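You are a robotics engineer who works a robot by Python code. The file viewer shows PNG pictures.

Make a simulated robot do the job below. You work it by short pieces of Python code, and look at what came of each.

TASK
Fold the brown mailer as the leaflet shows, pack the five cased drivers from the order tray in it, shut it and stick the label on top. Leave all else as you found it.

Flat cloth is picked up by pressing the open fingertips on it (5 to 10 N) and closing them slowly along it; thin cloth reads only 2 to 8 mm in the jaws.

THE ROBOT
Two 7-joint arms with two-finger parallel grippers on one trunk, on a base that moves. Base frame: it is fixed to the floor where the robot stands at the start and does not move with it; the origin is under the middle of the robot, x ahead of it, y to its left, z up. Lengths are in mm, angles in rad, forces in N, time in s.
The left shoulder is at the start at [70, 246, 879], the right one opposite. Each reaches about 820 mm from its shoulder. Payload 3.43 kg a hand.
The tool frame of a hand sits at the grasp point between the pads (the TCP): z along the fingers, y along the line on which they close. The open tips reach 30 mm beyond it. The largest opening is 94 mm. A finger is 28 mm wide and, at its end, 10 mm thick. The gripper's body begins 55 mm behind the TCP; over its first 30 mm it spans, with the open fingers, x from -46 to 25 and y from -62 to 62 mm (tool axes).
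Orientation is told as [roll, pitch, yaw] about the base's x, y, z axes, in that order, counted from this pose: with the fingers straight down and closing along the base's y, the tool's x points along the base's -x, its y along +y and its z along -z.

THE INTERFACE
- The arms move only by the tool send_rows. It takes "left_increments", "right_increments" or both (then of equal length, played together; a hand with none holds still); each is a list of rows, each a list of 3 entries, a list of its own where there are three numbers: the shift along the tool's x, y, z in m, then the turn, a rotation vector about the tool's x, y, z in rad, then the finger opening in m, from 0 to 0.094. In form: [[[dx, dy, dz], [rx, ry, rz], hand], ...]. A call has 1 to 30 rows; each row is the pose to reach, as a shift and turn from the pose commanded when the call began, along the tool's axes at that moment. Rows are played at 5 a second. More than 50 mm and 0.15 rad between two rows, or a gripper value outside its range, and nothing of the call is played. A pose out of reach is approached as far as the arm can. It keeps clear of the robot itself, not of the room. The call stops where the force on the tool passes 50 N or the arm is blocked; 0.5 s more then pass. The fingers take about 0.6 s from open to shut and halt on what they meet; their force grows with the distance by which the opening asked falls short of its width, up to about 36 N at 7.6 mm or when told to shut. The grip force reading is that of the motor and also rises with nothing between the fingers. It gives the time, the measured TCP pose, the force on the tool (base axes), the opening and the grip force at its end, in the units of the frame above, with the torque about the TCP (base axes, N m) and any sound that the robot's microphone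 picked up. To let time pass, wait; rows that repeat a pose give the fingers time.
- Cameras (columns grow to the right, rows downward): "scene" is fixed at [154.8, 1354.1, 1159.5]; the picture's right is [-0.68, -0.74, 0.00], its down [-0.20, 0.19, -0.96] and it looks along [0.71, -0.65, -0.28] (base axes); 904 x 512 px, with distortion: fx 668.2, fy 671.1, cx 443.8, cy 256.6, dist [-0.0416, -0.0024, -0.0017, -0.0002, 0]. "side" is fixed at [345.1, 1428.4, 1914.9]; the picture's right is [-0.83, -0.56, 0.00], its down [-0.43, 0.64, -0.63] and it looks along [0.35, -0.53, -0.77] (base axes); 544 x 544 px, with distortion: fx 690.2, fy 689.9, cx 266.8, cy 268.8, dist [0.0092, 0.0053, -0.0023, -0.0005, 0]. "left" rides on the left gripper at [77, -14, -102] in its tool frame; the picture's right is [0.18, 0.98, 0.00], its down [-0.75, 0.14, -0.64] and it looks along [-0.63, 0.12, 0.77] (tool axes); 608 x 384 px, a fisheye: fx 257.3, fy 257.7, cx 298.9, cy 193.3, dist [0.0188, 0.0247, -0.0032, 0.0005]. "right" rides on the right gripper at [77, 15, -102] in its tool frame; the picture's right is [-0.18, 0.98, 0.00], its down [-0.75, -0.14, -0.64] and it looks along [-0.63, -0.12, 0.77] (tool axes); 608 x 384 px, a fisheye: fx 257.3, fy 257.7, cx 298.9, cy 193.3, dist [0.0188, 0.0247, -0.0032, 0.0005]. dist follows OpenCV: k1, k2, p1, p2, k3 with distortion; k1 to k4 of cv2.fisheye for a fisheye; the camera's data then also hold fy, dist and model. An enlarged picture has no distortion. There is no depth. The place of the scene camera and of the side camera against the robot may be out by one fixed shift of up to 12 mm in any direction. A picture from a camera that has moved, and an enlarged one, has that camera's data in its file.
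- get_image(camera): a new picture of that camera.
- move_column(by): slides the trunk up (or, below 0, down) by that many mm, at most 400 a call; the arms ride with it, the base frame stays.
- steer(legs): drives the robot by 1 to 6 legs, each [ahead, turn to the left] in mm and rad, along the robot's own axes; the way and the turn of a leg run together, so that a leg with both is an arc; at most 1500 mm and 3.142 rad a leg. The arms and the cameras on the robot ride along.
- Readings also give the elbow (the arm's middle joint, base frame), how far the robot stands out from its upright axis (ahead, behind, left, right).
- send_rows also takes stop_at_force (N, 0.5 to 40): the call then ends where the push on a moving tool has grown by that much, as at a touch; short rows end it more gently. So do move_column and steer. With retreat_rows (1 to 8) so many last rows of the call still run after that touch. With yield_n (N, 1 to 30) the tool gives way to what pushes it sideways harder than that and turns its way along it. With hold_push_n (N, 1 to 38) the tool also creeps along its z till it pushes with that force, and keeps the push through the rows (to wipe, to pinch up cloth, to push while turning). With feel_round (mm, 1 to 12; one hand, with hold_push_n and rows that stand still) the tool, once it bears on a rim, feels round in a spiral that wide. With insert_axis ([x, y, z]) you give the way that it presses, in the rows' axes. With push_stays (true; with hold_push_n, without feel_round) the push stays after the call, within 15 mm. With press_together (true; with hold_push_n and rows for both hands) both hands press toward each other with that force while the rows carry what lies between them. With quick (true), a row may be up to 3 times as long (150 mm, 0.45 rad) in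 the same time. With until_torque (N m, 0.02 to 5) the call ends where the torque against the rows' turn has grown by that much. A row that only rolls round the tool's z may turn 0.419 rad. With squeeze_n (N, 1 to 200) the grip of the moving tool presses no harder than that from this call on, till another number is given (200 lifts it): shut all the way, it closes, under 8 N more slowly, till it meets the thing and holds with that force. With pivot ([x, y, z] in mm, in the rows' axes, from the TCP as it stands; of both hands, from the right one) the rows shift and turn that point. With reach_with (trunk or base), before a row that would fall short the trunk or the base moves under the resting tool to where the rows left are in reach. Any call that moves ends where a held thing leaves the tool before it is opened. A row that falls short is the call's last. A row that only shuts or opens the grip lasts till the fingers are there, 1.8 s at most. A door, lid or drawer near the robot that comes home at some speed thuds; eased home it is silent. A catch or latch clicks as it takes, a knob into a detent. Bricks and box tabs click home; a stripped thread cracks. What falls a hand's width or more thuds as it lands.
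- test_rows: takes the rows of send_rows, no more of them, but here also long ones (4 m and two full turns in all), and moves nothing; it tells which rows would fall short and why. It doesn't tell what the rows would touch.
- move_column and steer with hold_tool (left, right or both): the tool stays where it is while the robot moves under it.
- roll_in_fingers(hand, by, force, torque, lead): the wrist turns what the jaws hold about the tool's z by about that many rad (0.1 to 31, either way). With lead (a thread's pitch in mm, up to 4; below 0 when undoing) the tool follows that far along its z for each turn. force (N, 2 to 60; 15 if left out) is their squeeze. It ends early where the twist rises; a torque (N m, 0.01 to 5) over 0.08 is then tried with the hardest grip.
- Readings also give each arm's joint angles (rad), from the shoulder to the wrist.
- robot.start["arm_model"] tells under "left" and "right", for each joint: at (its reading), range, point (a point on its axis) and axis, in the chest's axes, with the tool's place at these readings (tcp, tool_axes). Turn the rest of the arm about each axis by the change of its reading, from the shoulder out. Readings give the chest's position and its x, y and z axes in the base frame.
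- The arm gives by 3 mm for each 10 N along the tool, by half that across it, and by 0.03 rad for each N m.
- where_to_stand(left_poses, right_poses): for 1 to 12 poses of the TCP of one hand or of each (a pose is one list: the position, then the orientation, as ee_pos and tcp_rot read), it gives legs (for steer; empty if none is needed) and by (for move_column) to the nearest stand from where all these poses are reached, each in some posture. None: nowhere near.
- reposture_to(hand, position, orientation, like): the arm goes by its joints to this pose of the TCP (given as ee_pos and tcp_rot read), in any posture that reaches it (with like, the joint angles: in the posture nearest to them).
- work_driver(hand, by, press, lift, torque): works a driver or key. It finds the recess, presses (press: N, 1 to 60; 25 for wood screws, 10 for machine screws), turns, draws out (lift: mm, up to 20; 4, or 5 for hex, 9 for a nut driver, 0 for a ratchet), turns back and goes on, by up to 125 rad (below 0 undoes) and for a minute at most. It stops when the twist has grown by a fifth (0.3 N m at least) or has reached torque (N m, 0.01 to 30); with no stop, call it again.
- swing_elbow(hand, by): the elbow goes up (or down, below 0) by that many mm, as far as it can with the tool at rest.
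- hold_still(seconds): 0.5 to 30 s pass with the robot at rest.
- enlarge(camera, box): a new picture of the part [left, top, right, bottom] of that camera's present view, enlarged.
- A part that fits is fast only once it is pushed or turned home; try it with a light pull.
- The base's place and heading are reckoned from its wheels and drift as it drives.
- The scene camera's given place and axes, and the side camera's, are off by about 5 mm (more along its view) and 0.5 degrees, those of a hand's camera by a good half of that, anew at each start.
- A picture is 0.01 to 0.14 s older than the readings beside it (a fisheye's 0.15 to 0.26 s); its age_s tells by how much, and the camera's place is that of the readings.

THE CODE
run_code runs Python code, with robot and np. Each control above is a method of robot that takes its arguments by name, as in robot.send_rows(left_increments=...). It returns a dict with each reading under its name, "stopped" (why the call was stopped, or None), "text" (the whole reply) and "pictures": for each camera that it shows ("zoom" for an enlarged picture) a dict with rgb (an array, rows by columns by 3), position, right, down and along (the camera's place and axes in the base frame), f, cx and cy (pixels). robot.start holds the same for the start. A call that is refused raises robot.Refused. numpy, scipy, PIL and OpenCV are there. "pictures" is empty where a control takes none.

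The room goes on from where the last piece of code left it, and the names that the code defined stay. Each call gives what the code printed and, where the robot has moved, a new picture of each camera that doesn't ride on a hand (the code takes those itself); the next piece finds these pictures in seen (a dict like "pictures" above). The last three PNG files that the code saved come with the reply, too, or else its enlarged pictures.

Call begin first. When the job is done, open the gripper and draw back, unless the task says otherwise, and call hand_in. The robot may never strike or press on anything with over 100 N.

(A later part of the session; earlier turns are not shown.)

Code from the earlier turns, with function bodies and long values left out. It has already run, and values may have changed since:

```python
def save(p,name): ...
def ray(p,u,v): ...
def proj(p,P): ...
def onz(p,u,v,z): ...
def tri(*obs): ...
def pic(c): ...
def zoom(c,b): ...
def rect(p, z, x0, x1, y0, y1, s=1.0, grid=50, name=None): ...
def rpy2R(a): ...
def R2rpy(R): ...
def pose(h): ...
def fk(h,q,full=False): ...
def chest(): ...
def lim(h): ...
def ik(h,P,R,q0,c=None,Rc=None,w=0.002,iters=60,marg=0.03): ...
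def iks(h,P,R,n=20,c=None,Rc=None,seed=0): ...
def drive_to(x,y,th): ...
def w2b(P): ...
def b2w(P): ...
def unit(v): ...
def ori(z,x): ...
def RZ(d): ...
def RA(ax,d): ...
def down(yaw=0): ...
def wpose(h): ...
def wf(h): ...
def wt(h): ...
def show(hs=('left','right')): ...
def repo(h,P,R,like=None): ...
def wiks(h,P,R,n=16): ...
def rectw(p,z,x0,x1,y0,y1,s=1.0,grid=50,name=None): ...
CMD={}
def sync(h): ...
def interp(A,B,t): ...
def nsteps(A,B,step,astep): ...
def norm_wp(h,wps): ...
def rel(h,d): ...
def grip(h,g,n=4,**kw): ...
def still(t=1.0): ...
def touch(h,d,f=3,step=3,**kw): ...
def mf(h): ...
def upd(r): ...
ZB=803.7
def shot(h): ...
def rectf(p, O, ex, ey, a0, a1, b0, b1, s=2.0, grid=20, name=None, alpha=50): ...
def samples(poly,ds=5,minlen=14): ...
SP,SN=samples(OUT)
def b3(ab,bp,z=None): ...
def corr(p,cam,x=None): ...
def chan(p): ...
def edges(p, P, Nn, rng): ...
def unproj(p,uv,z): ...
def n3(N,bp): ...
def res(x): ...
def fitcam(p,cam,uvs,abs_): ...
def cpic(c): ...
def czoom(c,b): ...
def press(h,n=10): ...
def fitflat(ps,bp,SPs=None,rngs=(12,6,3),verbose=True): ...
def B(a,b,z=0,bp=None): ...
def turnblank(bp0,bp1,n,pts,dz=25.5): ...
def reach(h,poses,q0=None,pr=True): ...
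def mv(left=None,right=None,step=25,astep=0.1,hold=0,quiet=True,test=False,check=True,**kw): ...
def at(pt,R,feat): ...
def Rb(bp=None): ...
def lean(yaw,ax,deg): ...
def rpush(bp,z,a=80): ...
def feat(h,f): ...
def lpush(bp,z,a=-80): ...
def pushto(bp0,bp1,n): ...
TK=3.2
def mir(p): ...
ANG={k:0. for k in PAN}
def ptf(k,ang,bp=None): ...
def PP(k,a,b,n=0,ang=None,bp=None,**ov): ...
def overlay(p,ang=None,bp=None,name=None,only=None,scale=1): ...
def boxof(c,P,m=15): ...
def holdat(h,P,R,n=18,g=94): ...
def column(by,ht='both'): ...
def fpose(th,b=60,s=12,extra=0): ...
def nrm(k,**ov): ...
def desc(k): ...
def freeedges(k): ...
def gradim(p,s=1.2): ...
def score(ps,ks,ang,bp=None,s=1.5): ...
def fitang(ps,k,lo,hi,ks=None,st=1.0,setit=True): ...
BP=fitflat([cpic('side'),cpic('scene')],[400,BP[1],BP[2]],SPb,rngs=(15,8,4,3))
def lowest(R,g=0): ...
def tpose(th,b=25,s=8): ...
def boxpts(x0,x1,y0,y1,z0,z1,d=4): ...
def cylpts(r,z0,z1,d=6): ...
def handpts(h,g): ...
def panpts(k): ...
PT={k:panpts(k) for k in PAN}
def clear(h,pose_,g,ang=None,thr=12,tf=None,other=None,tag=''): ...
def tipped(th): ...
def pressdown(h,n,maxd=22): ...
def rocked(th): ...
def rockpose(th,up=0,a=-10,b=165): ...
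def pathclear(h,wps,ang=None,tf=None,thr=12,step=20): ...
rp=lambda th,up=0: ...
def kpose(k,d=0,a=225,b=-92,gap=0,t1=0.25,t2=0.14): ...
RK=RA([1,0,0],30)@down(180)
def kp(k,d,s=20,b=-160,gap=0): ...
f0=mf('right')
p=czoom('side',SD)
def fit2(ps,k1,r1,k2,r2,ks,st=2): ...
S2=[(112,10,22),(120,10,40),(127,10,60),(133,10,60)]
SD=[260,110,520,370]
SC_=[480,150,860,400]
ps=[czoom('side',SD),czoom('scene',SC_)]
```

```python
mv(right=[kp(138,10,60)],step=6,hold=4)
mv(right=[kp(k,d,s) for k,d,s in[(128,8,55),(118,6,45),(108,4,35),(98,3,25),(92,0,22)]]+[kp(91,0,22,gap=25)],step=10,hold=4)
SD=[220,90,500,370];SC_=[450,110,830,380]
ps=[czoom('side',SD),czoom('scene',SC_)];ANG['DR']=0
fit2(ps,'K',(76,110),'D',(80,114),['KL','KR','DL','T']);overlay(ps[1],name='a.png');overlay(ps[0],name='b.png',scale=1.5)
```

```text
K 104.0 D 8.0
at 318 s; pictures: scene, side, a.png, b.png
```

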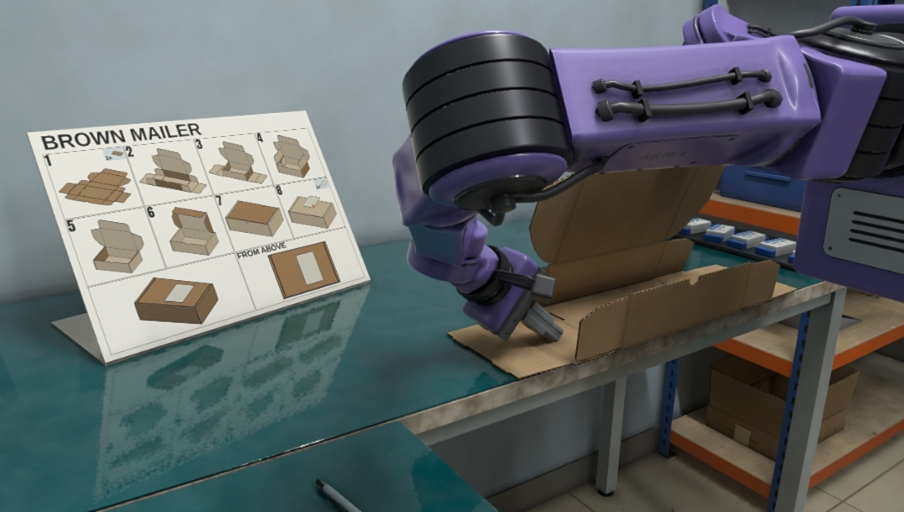

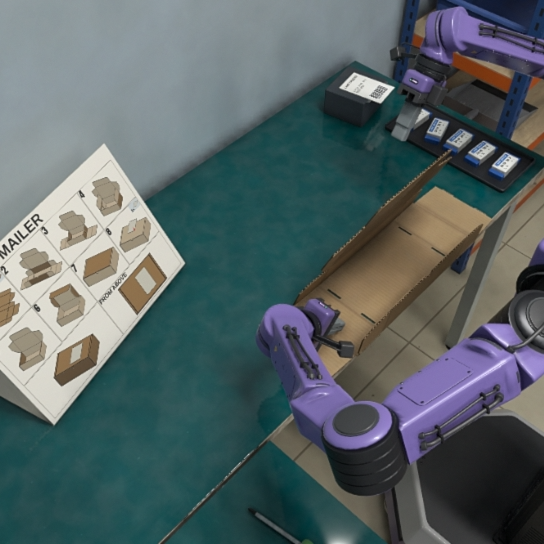

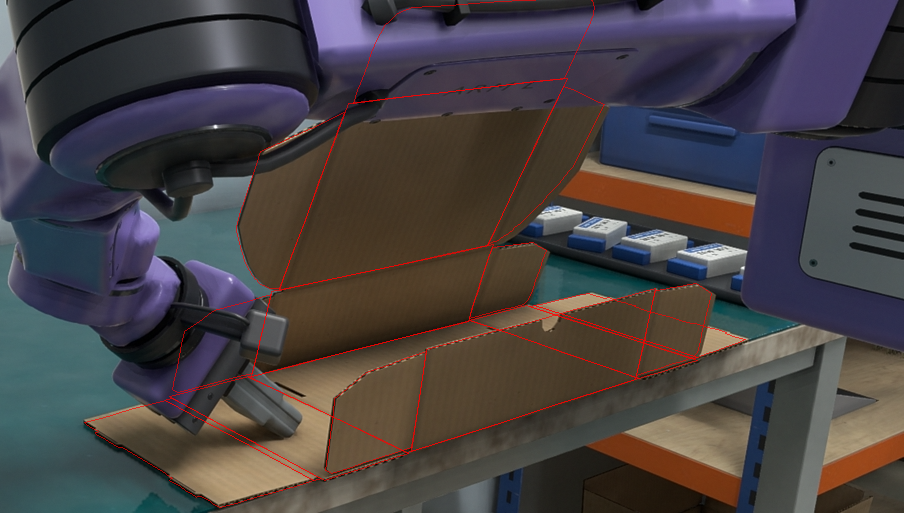

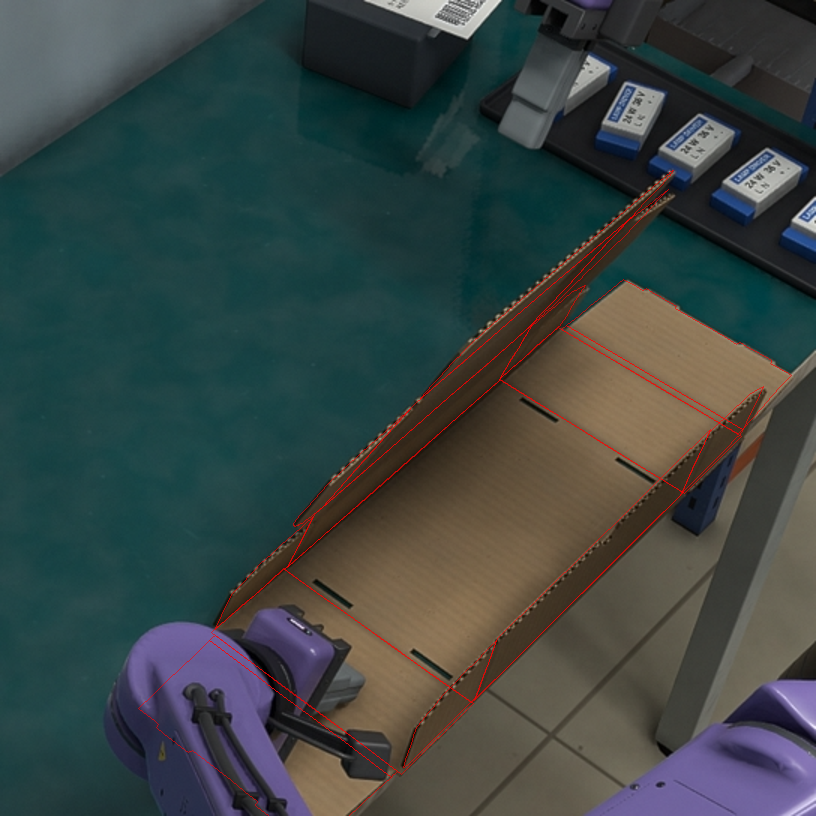

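```python
def kf(k,d,gap=0,a=262,b=-135):
    pt=PP('D',a,b,TK/2+gap,dict(ANG,K=k,D=d));R=RA([0,1,0],-12)@RK
    return (at(pt,R,[14,0,30]),R)
P1=kf(104,8,25)[0];P_=CMD['right'][0]
W=[[P_[0],-190,P_[2]+10],([P1[0]-20,-190,P1[2]+10],kf(104,8)[1]),P1+[-20,0,0]]
pathclear('right',W)
for k,d in((104,8),(90,2),(80,-3)):clear('right',kf(k,d),0,dict(ANG,K=k,D=d),tag=k)
```

```text
pathclear done
104 right tip-D 10, tip-DR -1, fing-DR -1
90 right tip-D 10, tip-DR -1, fing-DR 1
80 right tip-D 10, tip-DR -1, fing-DR 5
at 318 s; pictures: none, as the robot has not moved
```

```python
def kf(k,d,gap=0,a=262,b=-135):
    pt=PP('D',a,b,TK/2+gap,dict(ANG,K=k,D=d));R=RA([0,1,0],-24)@RK
    return (at(pt,R,[14,0,30]),R)
P1=kf(104,8,25)[0];P_=CMD['right'][0]
W=[[P_[0],-190,P_[2]+10],([P1[0]-10,-190,P1[2]+10],kf(104,8)[1]),P1]
pathclear('right',W);mv(right=W)
mv(right=[kf(k,d) for k,d in((104,8),(96,4),(88,0),(80,-3))],step=8,hold=3);print((mf('right')-f0).round(1))
mv(right=[kf(88,0),kf(96,0),kf(100,4,20)],step=8,hold=3)
ps=[czoom('side',SD),czoom('scene',SC_)]
fit2(ps,'K',(80,106),'D',(76,110),['KL','KR','DL','T']);overlay(ps[1],name='a.png');overlay(ps[0],name='b.png',scale=1.5)
```

```text
pathclear done
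Traceback (most recent call last):
  File "code53", line 7, in <module>
    pathclear('right',W);mv(right=W)
                         ~~^^^^^^^^^
  File "code25", line 22, in mv
    if 'short by' in r['text'] or 'fall short' in r['text'] and 'no row' not in r['text'].lower(): raise RuntimeError('TEST: '+r['text'])
                                                                                                   ^^^^^^^^^^^^^^^^^^^^^^^^^^^^^^^^^^^^^^
RuntimeError: TEST: right hand would fall short: row 11, 12, 13, 14, 15 (row 11: joint 4 at its end (1 is at the shoulder); short by 12.0 mm and 0.035 rad; the last pose is in reach with the trunk moved by -50.0 mm; with reach_with the robot looks for a place from which the rows are in reach)
at 318 s; pictures: scene, side
```

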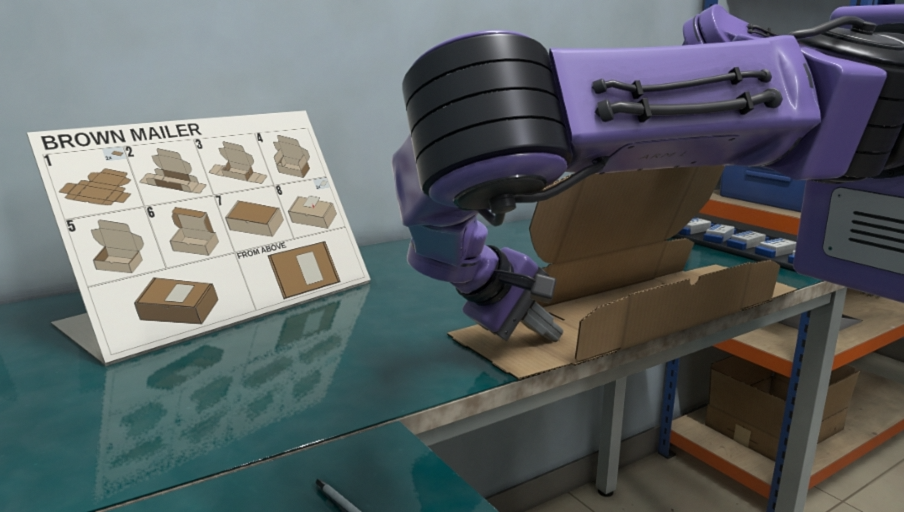

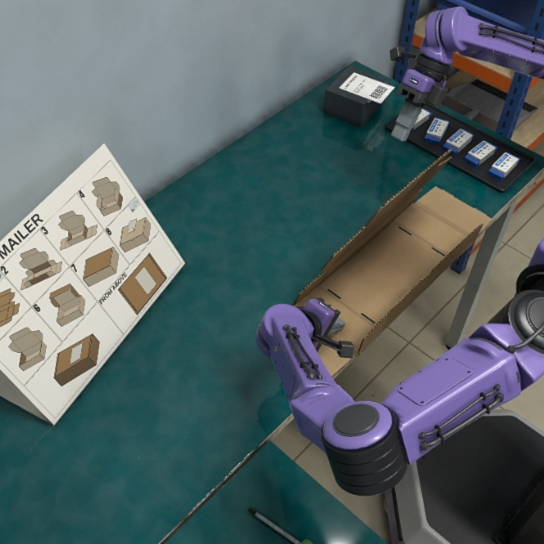

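```python
def kf(k,d,gap=0,s=20,b=-160):
    E=PP('D',294.5,b,0,dict(ANG,K=k,D=d));return (at(E+RK[:,2]*s-[gap+1.6,0,0],RK,[14,0,30]),RK)
P1=kf(104,8,12)[0];P_=CMD['right'][0]
W=[[P_[0],-190,P_[2]+10],[P1[0],-190,P1[2]+10],P1]
pathclear('right',W);mv(right=W)
mv(right=[kf(k,d) for k,d in((104,8),(96,4),(88,0),(80,-3))],step=8,hold=3);print((mf('right')-f0).round(1))
mv(right=[kf(88,0),kf(96,0),kf(100,4,15)],step=8,hold=3)
ps=[czoom('side',SD),czoom('scene',SC_)]
fit2(ps,'K',(80,106),'D',(76,110),['KL','KR','DL','T']);overlay(ps[1],name='a.png');overlay(ps[0],name='b.png',scale=1.5)
```

```text
seg 2 tip-DR 11
pathclear done
[-0.7 -0.2  0.9]
K 86.0 D 4.0
at 329 s; pictures: scene, side, a.png, b.png
```

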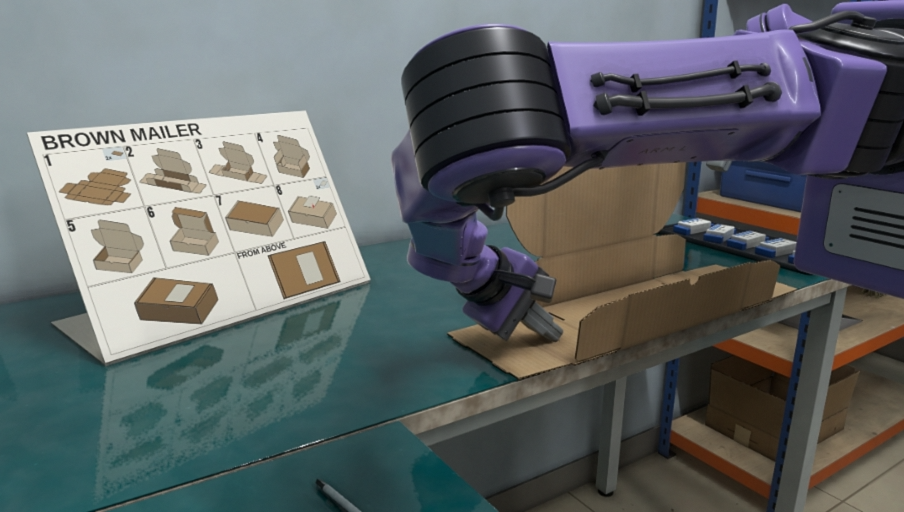

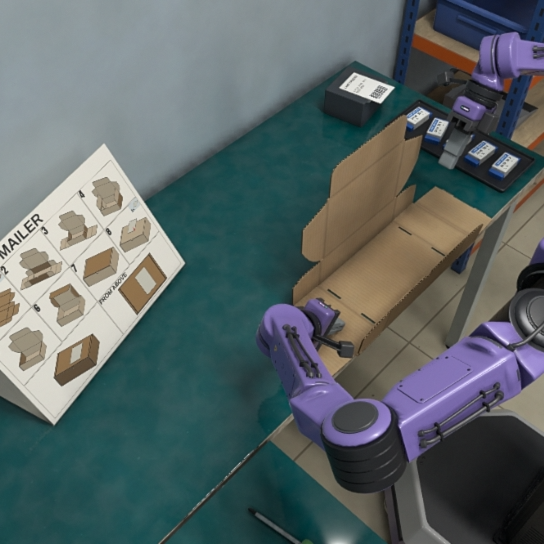

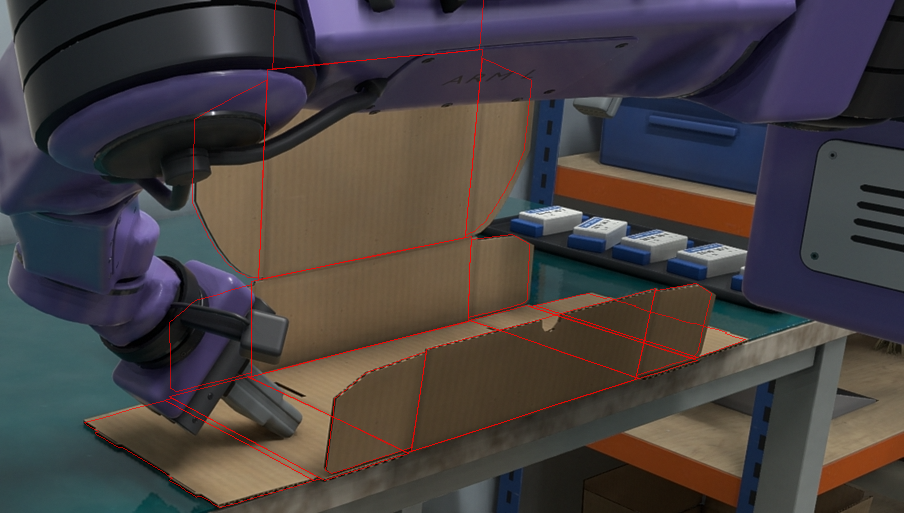

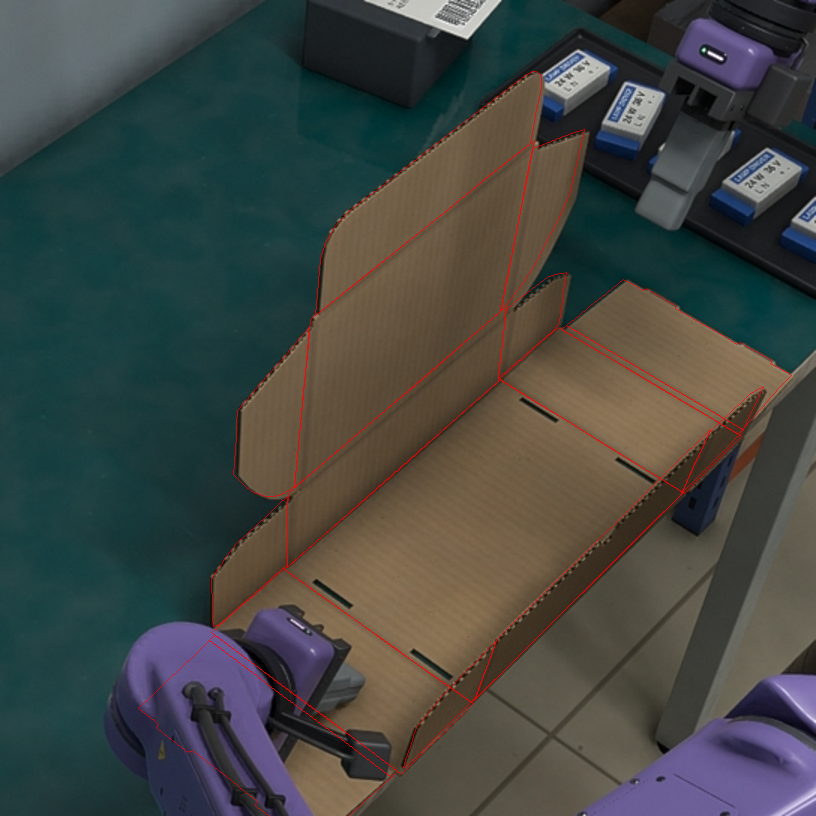

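```python
mv(left=[rel('left',[0,10,25]),([400,380,950],lean(0,[1,0,0],-25))],right=[([400,-200,1000],)]);column(100)
W=[([300,-60,950],down(0),94),[290,BP[1],920],[290,BP[1],ZB+36]]
pathclear('right',W);mv(right=W,astep=0.14)
mv(right=[[480-83.2-15,BP[1],ZB+36]],step=8,hold=2);print(mf('right'))
mv(right=[rel('right',[-20,0,3]),rel('right',[-20,0,110]),([380,-120,980],)])
SPs=(SP[np.abs(SP[:,0])<80],SN[np.abs(SP[:,0])<80])
BP=fitflat([cpic('side'),cpic('scene'),cpic('right'),cpic('left')],[480,BP[1],BP[2]],SPs,rngs=(15,8,4,3))
SD=[200,70,480,370];SC_=[400,60,780,380]
ps=[czoom('side',SD),czoom('scene',SC_)]
fit2(ps,'K',(80,106),'D',(76,110),['KL','KR','DL','T']);fitang(ps,'F',70,110,['F','FL','FR'],0.5);overlay(ps[1],name='a.png');overlay(ps[0],name='b.png',scale=1.5)
```

```text
column None [250.7, 557.4, 1222.2]
 seg 2 tip-F 9, fing-F 6
pathclear done
Traceback (most recent call last):
  File "code55", line 4, in <module>
    pathclear('right',W);mv(right=W,astep=0.14)
                         ~~^^^^^^^^^^^^^^^^^^^^
  File "code25", line 22, in mv
    if 'short by' in r['text'] or 'fall short' in r['text'] and 'no row' not in r['text'].lower(): raise RuntimeError('TEST: '+r['text'])
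                                                                                                   ^^^^^^^^^^^^^^^^^^^^^^^^^^^^^^^^^^^^^^
RuntimeError: TEST: right hand would fall short: row 10, 11 (row 10: joint 4 at its end (1 is at the shoulder); short by 5.0 mm and 0.07 rad; another posture of the arm reaches the last pose; with reach_with the robot looks for a place from which the rows are in reach)
at 335 s; pictures: scene, side
```

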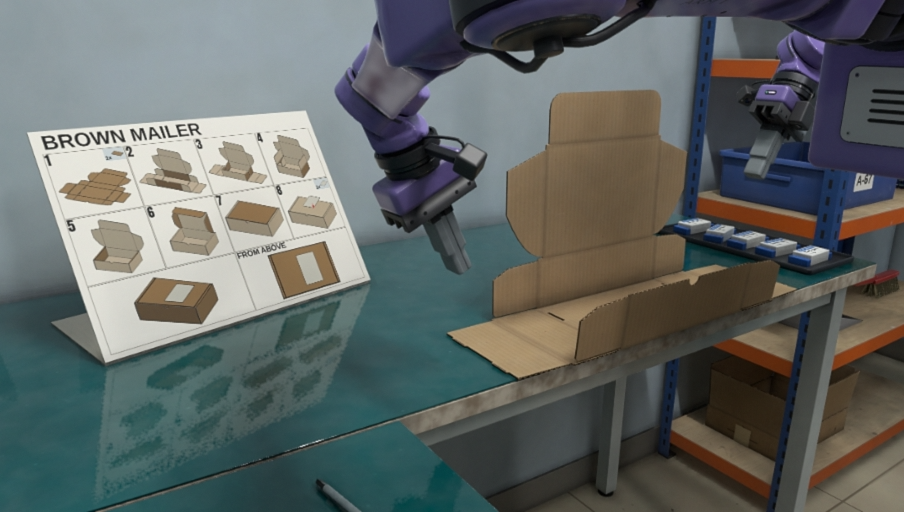

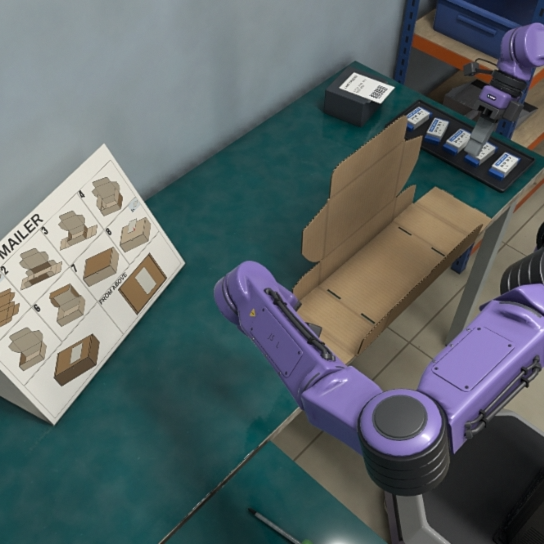

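```python
W=[([400,-210,980],down(150)),([390,-200,980],down(80)),([380,-160,970],down(0),94),[295,-40,940],[285,BP[1],920],[285,BP[1],ZB+36]]
pathclear('right',W);mv(right=W,astep=0.14)
mv(right=[[480-83.2-15,BP[1],ZB+36]],step=8,hold=2);print(mf('right'))
mv(right=[rel('right',[-20,0,3]),rel('right',[-20,0,110]),([380,-120,980],)])
SPs=(SP[np.abs(SP[:,0])<80],SN[np.abs(SP[:,0])<80])
BP=fitflat([cpic('side'),cpic('scene'),cpic('right'),cpic('left')],[480,BP[1],BP[2]],SPs,rngs=(15,8,4,3))
SD=[200,70,480,370];SC_=[400,60,780,380]
ps=[czoom('side',SD),czoom('scene',SC_)]
fit2(ps,'K',(80,106),'D',(76,110),['KL','KR','DL','T']);fitang(ps,'F',70,110,['F','FL','FR'],0.5);overlay(ps[1],name='a.png');overlay(ps[0],name='b.png',scale=1.5)
```

```text
seg 5 fing-F 11
pathclear done
[-0.531 -0.038  0.17 ]
blank [477.3  53.4] 0.18 n 228 med 0.56
K 90.0 D 6.0
F = 93.0 score 139.6 median 75.5
at 350 s; pictures: scene, side, a.png, b.png
```

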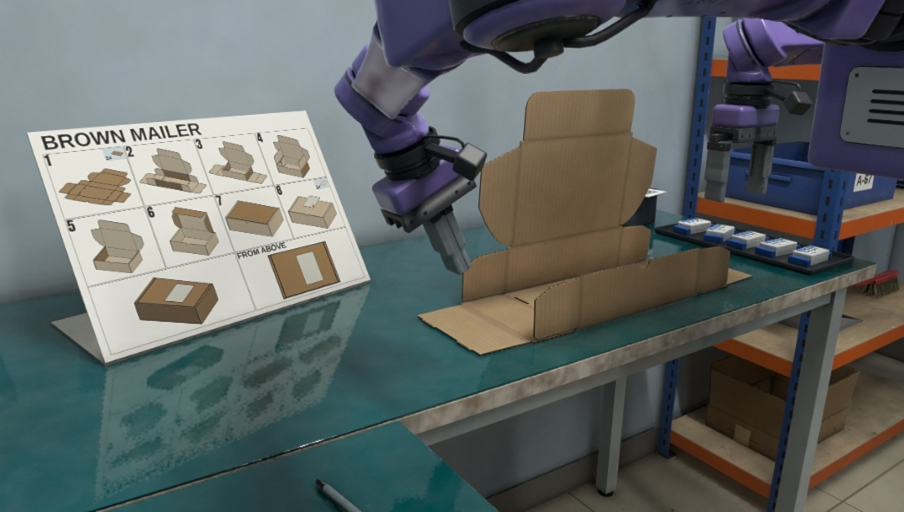

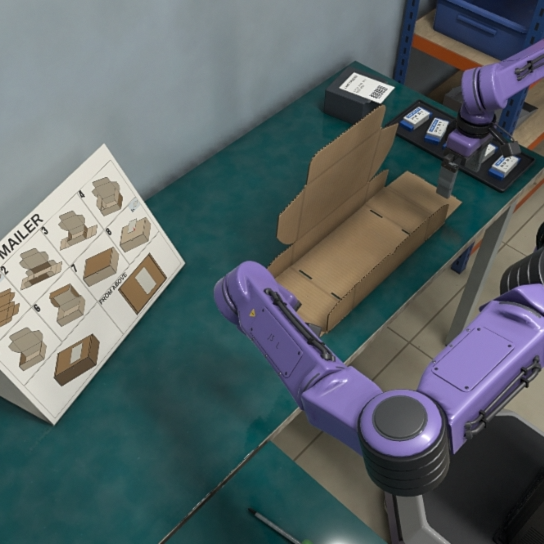

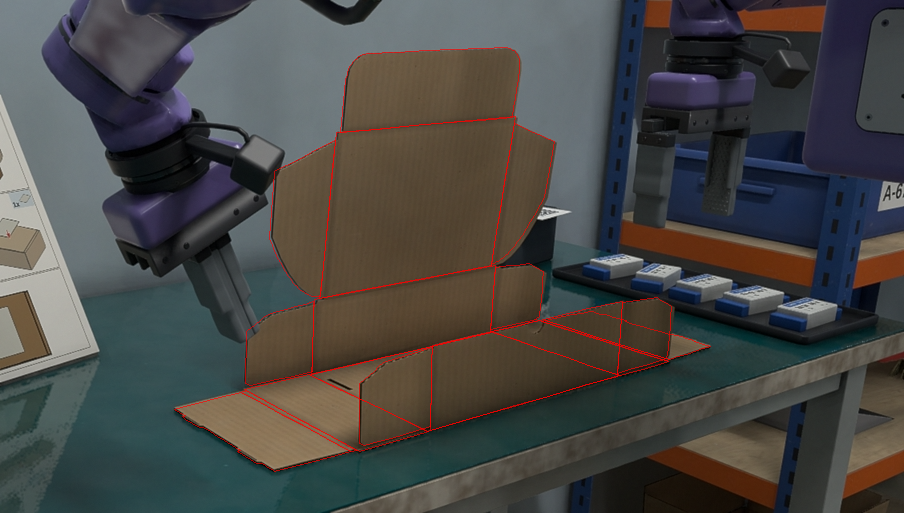

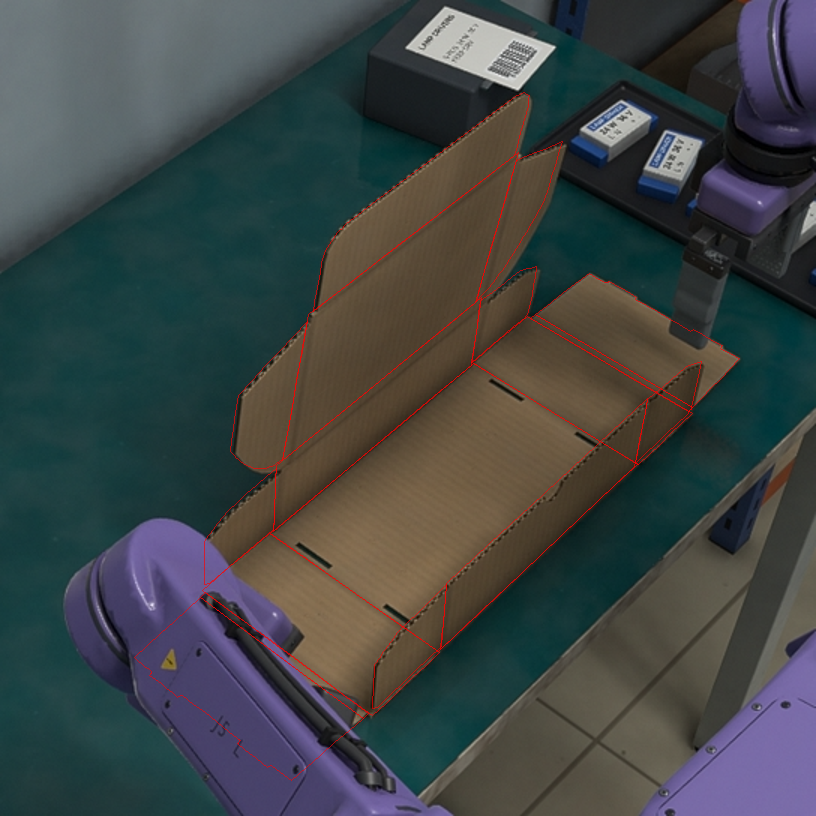

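```python
def contact(h,k,ang,R,ab,g=0,side=-1,gap=0,parts=('tip','fing'),ref=(0,0,30)):
    Rk,t=ptf(k,ang);hp=handpts(h,g);X=(np.vstack([hp[p] for p in parts])-np.array(ref))@R.T@Rk+[ab[0],ab[1],0]
    m=PT[k].query(np.c_[X[:,:2],np.zeros(len(X))],distance_upper_bound=1.5)[0]<1.5
    off=(-TK/2-gap-X[m,2].max()) if side<0 else (TK/2+gap-X[m,2].min())
    return (at(t+Rk@[ab[0],ab[1],off],R,ref),R)
def earpose(h,k,th,gap=0,r=55,z=22):
    s=1 if k[1]=='L' else -1;sa=-1 if k[0]=='F' else 1
    ang=dict(ANG,**{k:th,k[0]:90});n=nrm(k,**ang);eb=Rb()[:,1]
    out=0.25 if k[0]=='F' else np.interp(th,[0,40,90],[0.9,0.8,0.25])
    R=ori(np.array([0,0,-1.])+0.2*n-out*s*eb,-Rb()[:,0])
    return contact(h,k,ang,R,(sa*(81.5+z),s*(122+r)),gap=gap)
HR=lean(0,[1,0,0],0)
HPr=(B(-15,-62,30),Rb()@HR)
clear('right',HPr,94)
for k in('FL','KL'):
    for th in(0,20,45,70,90,115,136):
        clear('left',earpose('left',k,th),0,dict(ANG,**{k:th,'FL':th if k=='FL' else 92}),tag=(k,th),other=('right',HPr,94))
```

```text
right tip-table 4, tip-base 0, tip-SR 5
('FL', 0) left tip-FL 1, fing-FL 5, hands 146
('FL', 20) left tip-FL 2, fing-FL 7, hands 150
('FL', 45) left tip-FL 1, fing-FL 8, hands 147
('FL', 70) left tip-FL 1, fing-FL 9, hands 132
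('FL', 90) left tip-FL 0, fing-FL 9, hands 111
('FL', 115) left tip-FL -0, fing-FL 6, hands 89
('FL', 136) left tip-FL -1, fing-FL 4, hands 66
('KL', 0) left tip-KL 0, fing-KL 1, hands 190
('KL', 20) left tip-KL 0, fing-KL 7, hands 185
('KL', 45) left tip-KL 0, body-DL 8, hands 171
('KL', 70) left tip-KL 0, body-DL -1, hands 148
('KL', 90) left tip-KL 0, fing-KL 9, body-D 3, body-DL -1, wrist-DL -1, hands 111
('KL', 115) left tip-FL 9, tip-KL 0, fing-FL 5, fing-KL 7, body-D 9, body-DL 9, wrist-DL 5, hands 89
('KL', 136) left tip-KL 0, fing-FL 8, fing-KL 6, body-D 10, body-DL 12, wrist-DL 9, hands 66
at 350 s; pictures: none, as the robot has not moved
```

```python
def earpose(h,k,th,gap=0,r=54,z=22):
    s=1 if k[1]=='L' else -1;sa=-1 if k[0]=='F' else 1
    ang=dict(ANG,**{k:th,k[0]:90});n=nrm(k,**ang);ea,eb,_=Rb().T
    if k[0]=='F': zt=0.2*n-0.22*s*eb+np.interp(th,[0,90,136],[0,0.1,0.2])*ea
    else: zt=0.2*n-np.interp(th,[0,50,90,136],[0.9,0.85,0.45,0.25])*s*eb+np.interp(th,[0,40,90,136],[0,0.1,0.25,0.12])*ea
    R=ori(np.array([0,0,-1.])+zt,-ea)
    return contact(h,k,ang,R,(sa*(81.5+z),s*(122+r)),gap=gap)
TH_E=(0,12,24,36,48,60,72,84,96,108,120,130)
for k in('KL','FL'):
    for th in(0,20,45,70,90,115,136):
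        clear('left',earpose('left',k,th),0,dict(ANG,**{k:th,'KL':th if k=='KL' else 92}),tag=(k,th),other=('right',HPr,94))
e0=earpose('left','KL',0,12)
W=[([520,400,900],e0[1],0),e0[0]+[0,70,20],e0]
pathclear('left',W);mv(left=W+[earpose('left','KL',t) for t in TH_E],test=True)
```

```text
('KL', 0) left tip-KL 0, fing-KL 1, hands 189
('KL', 20) left tip-KL 0, fing-KL 6, hands 184
('KL', 45) left tip-KL 0, fing-KL 11, hands 170
('KL', 70) left tip-KL 0, body-DL 1, hands 148
('KL', 90) left tip-KL 0, hands 124
('KL', 115) left tip-KL 0, fing-KL 11, hands 93
('KL', 136) left tip-KL 0, fing-KL 8, hands 65
('FL', 0) left tip-FL 1, fing-FL 6, hands 143
('FL', 20) left tip-FL 1, fing-FL 7, hands 147
('FL', 45) left tip-FL 1, fing-FL 8, hands 144
('FL', 70) left tip-FL 1, fing-FL 9, hands 129
('FL', 90) left tip-FL 0, fing-FL 8, hands 109
('FL', 115) left tip-FL -1, fing-FL 4, hands 88
('FL', 136) left tip-FL -1, fing-FL -1, hands 66
pathclear done
every row is in reach
at 350 s; pictures: scene, side
```

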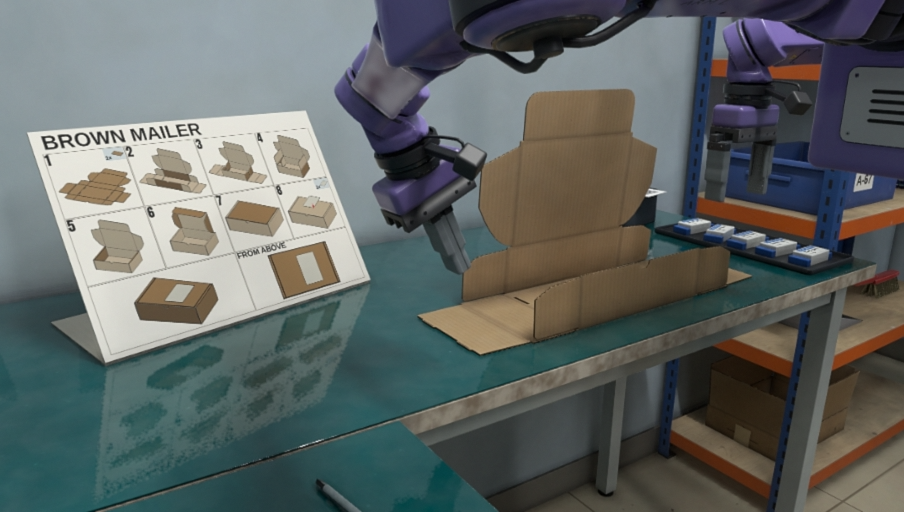

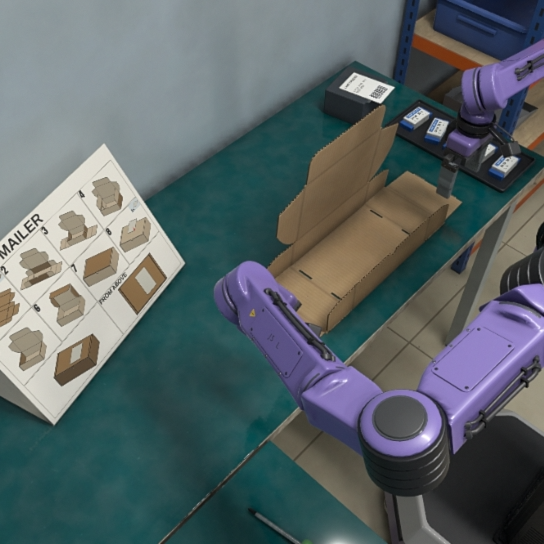

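```python
def earpose(h,k,th,gap=0,r=54,z=22):
    s=1 if k[1]=='L' else -1;sa=-1 if k[0]=='F' else 1
    ang=dict(ANG,**{k:th,k[0]:90});n=nrm(k,**ang);ea,eb,_=Rb().T
    if k[0]=='F': zt=0.2*n-0.22*s*eb+np.interp(th,[0,90,136],[0,0.1,0.1])*ea
    else: zt=0.2*n-np.interp(th,[0,50,90,136],[0.9,0.85,0.45,0.25])*s*eb+np.interp(th,[0,40,65,90,136],[0,0.15,0.38,0.3,0.12])*ea
    R=ori(np.array([0,0,-1.])+zt,-ea)
    return contact(h,k,ang,R,(sa*(81.5+z),s*(122+r)),gap=gap)
for th in(50,60,70,80):clear('left',earpose('left','KL',th),0,dict(ANG,KL=th),tag=th)
mv(right=[(B(-15,-60,150),HPr[1],94),B(-15,-60,33)]);pressdown('right',12)
mv(left=W,hold=3);f0=mf('left')
for seg in((0,12,24,36),(48,60,72,84),(96,108,120,130)):
    mv(left=[earpose('left','KL',t) for t in seg],step=7,hold=3);print(seg[-1],(mf('left')-f0).round(1))
pr=cpic('right');overlay(pr,dict(ANG,KL=130),name='c.png',scale=1.5)
mv(left=[earpose('left','KL',t) for t in(120,108,96,84,72)],step=10,hold=3)
ps=[czoom('side',SD),czoom('scene',SC_),cpic('right')]
fitang(ps,'KL',70,110);overlay(ps[1],name='a.png');overlay(ps[2],name='b.png',scale=1.5)
```

```text
50 left tip-KL 0, fing-KL 11
60 left tip-KL 0, tip-SL 12, fing-KL 11, body-DL 11
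70 left tip-KL 0, tip-SL 12, fing-KL 11
80 left tip-KL 0, tip-SL 12, fing-KL 12
pressed right 10.4 [ 1.4 -0.2 11.2]
36 [8.8 3.1 3. ]
84 [0.7 2.3 1.2]
130 [-0.5  3.  -0.2]
KL = 94.0 score 33.7 median 22.9
at 370 s; pictures: scene, side, c.png, a.png, b.png
```

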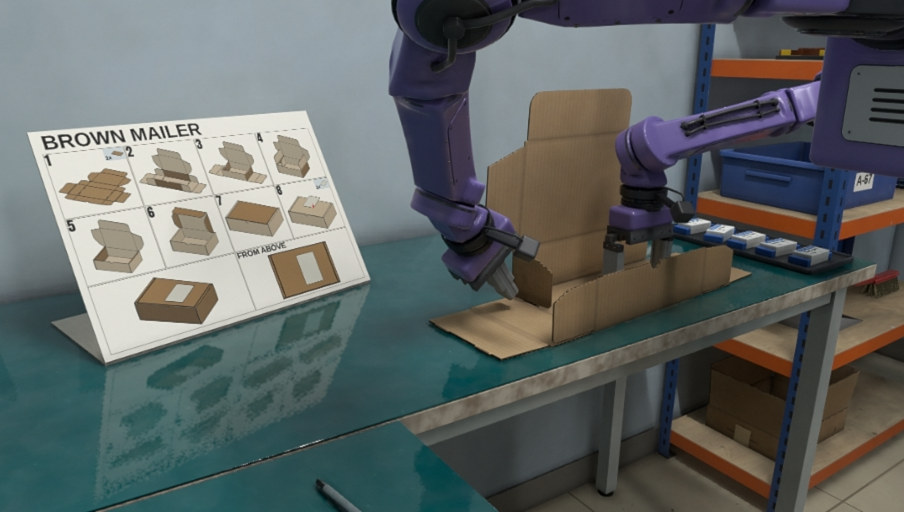

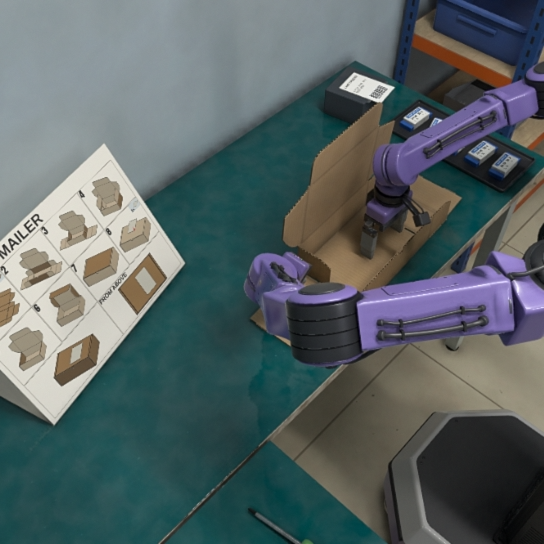

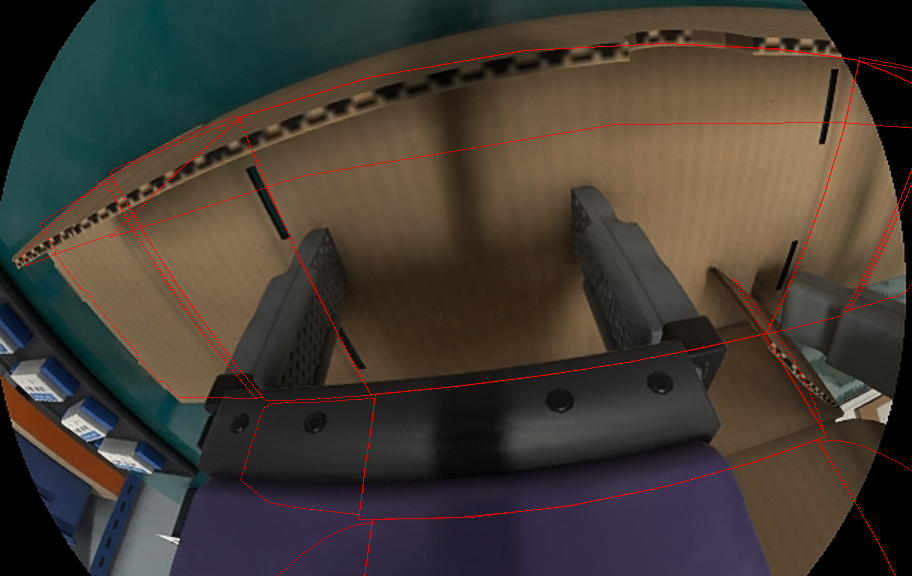

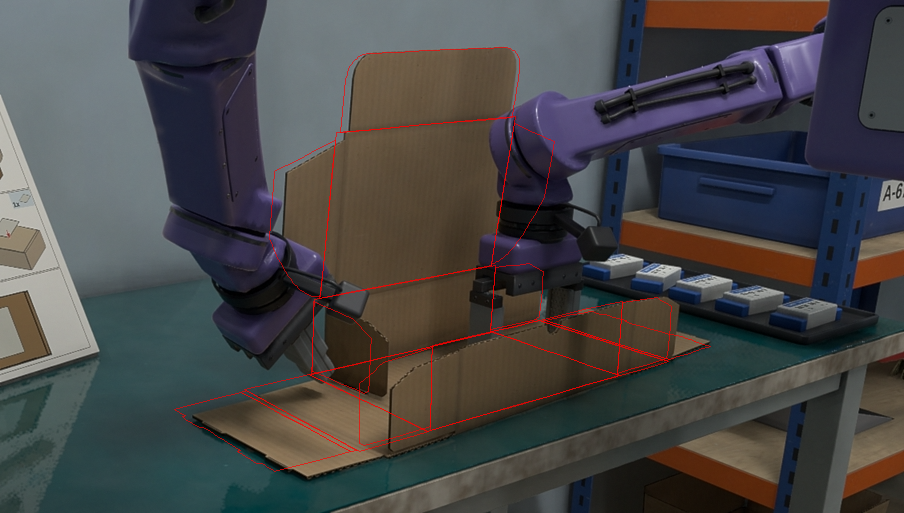

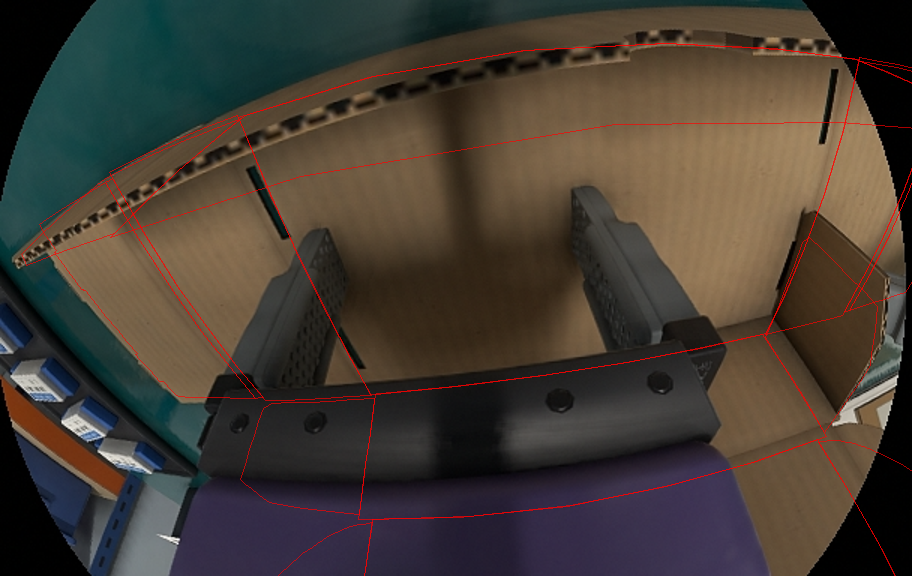

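```python
def fitpose(ps,ks,rng=(6,6,3),verbose=True):
    global BP
    from scipy.optimize import minimize
    x0=np.r_[BP[:2],np.degrees(BP[2])]
    for s in(4,2,1.2):
        f=lambda x:-score(ps,ks,ANG,[x[0],x[1],np.radians(x[2])],s=s)
        r=minimize(f,x0,method='Nelder-Mead',options=dict(initial_simplex=x0+np.vstack([np.zeros(3),np.diag([s/2,s/2,s/5])]),xatol=0.1,fatol=0.05,maxfev=120));x0=r.x
    BP=np.array([x0[0],x0[1],np.radians(x0[2])])
    if verbose:print('pose',x0.round(1),round(-r.fun,1))
mv(left=[rel('left',[-5,30,15]),([450,360,930],)])
BP=np.array([470,53,np.radians(4.5)])
BP=fitflat([cpic('side'),cpic('scene'),cpic('right'),cpic('left')],BP,SPs,rngs=(15,8,4,3))
ps=[czoom('side',SD),czoom('scene',SC_),cpic('right')]
fit2(ps[:2],'K',(80,106),'D',(76,110),['KR','DL','DR','T']);fitang(ps,'F',70,110,['F','FL','FR'],0.5);fitang(ps,'KL',70,110);overlay(ps[1],name='a.png');overlay(ps[2],name='b.png',scale=1.5)
```

```text
blank [468.8  46.3] 3.44 n 148 med 0.71
K 88.0 D 6.0
F = 90.5 score 161.0 median 91.0
KL = 92.0 score 59.7 median 35.2
at 373 s; pictures: scene, side, a.png, b.png
```

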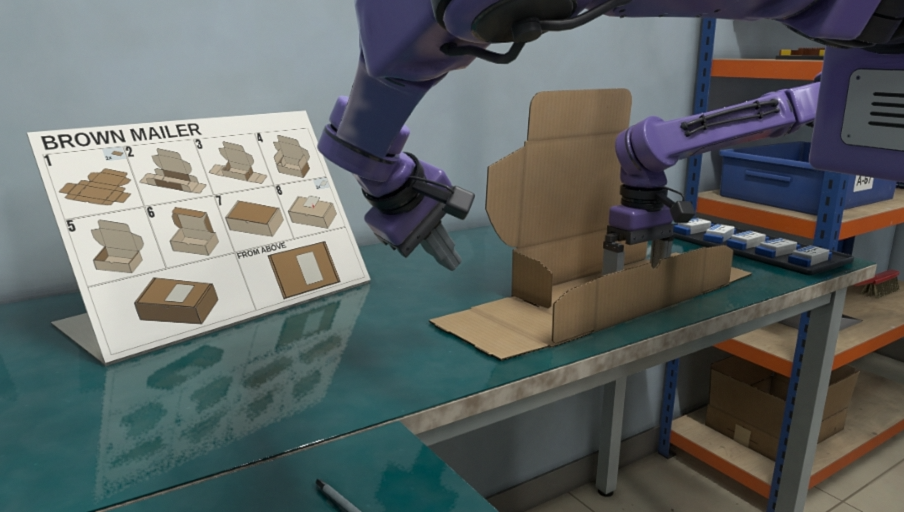

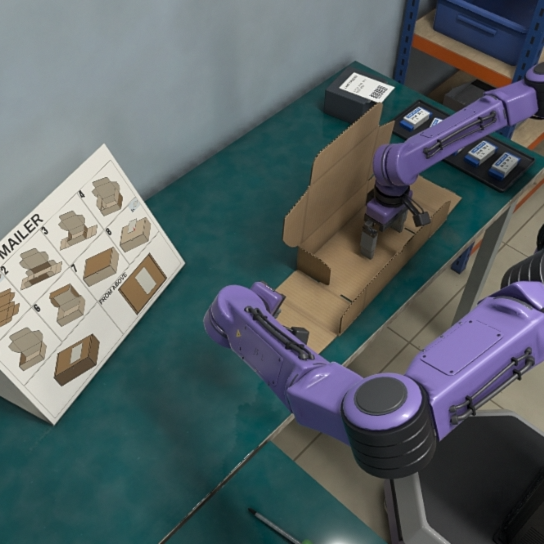

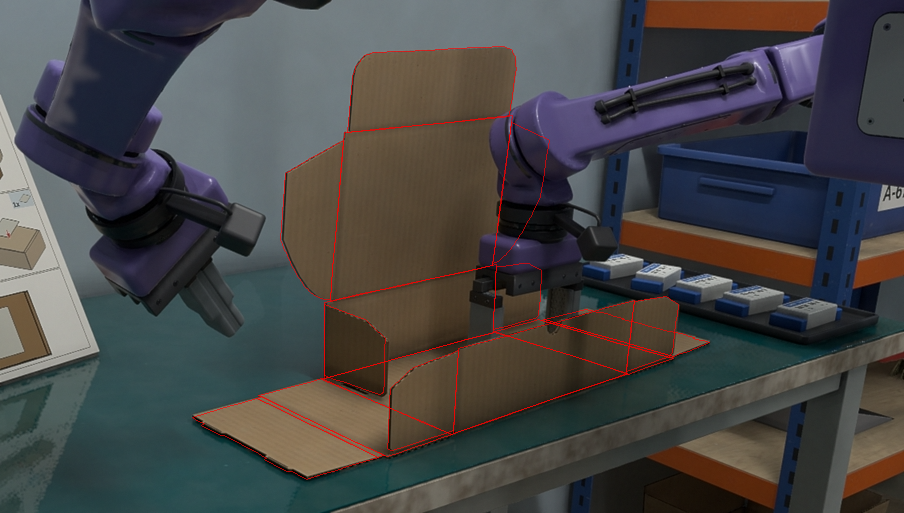

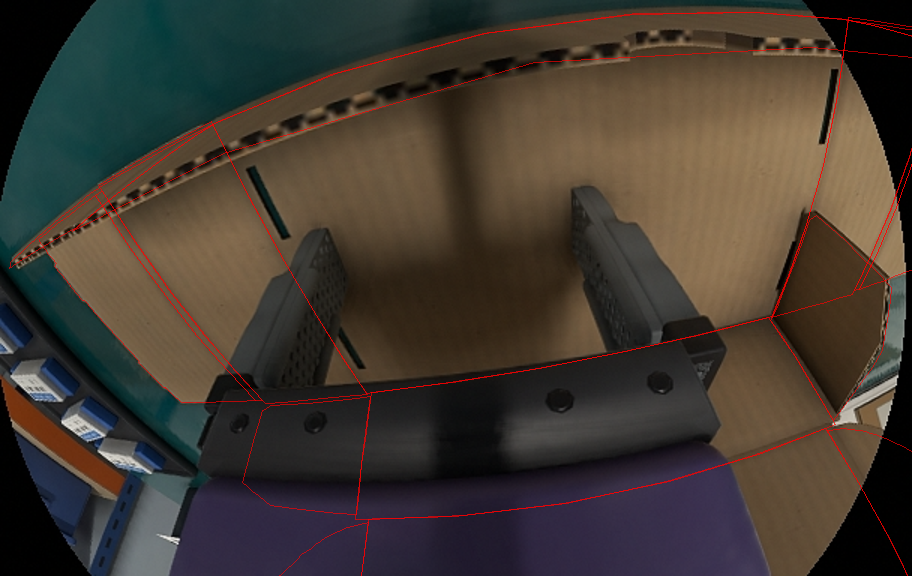

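```python
mv(right=[rel('right',[0,0,20])]);sync('right')
W=[(B(-8,-45,42),Rb()@down(0)),(B(-8,-45,42),Rb()@down(45)),(B(-8,-45,42),Rb()@down(90)),B(-21.5,-45,36),B(-21.5,-45,32)]
pathclear('right',W,thr=6);mv(right=W,step=8);pressdown('right',18)
e0=earpose('left','FL',0,14,z=18)
W=[([370,330,930],e0[1],0),e0[0]+[0,60,20],e0]
pathclear('left',W)
for th in(90,115,134):clear('left',earpose('left','FL',th,z=18),0,dict(ANG,FL=th),tag=th,other=('right',wpose('right'),94))
mv(left=W,hold=3);f0=mf('left')
for seg in((0,10,20),(30,40),(52,64,76,88),(100,112,122,133)):
    mv(left=[earpose('left','FL',t,z=18) for t in seg],step=7,hold=3);print(seg[-1],(mf('left')-f0).round(1))
    if np.linalg.norm(mf('left')-f0)>7:break
else:
    mv(left=[earpose('left','FL',t,z=18) for t in(120,108,96,84,72)],step=10,hold=3)
ps=[czoom('side',SD),czoom('scene',SC_),cpic('right')]
fitang(ps,'FL',70,110);overlay(ps[1],name='a.png');overlay(ps[2],name='b.png',scale=1.5)
```

```text
seg 3 tip-F 1, fing-F -0
 seg 4 tip-table 6, tip-base 2, tip-F 1, fing-F -0
pathclear done
pressed right 9.7 [-0.5 -5.  16.5]
pathclear done
90 left tip-FL 0, tip-SL 11, fing-FL 8, hands 108
115 left tip-FL 0, fing-FL 5, hands 88
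134 left tip-FL 0, fing-FL 3, hands 68
20 [-1.7 -0.8  0. ]
40 [-1.9  0.  -0.9]
88 [-1.2  1.  -0.2]
133 [-0.3  1.6 -1.1]
FL = 73.0 score 24.9 median 22.7
at 395 s; pictures: scene, side, a.png, b.png
```

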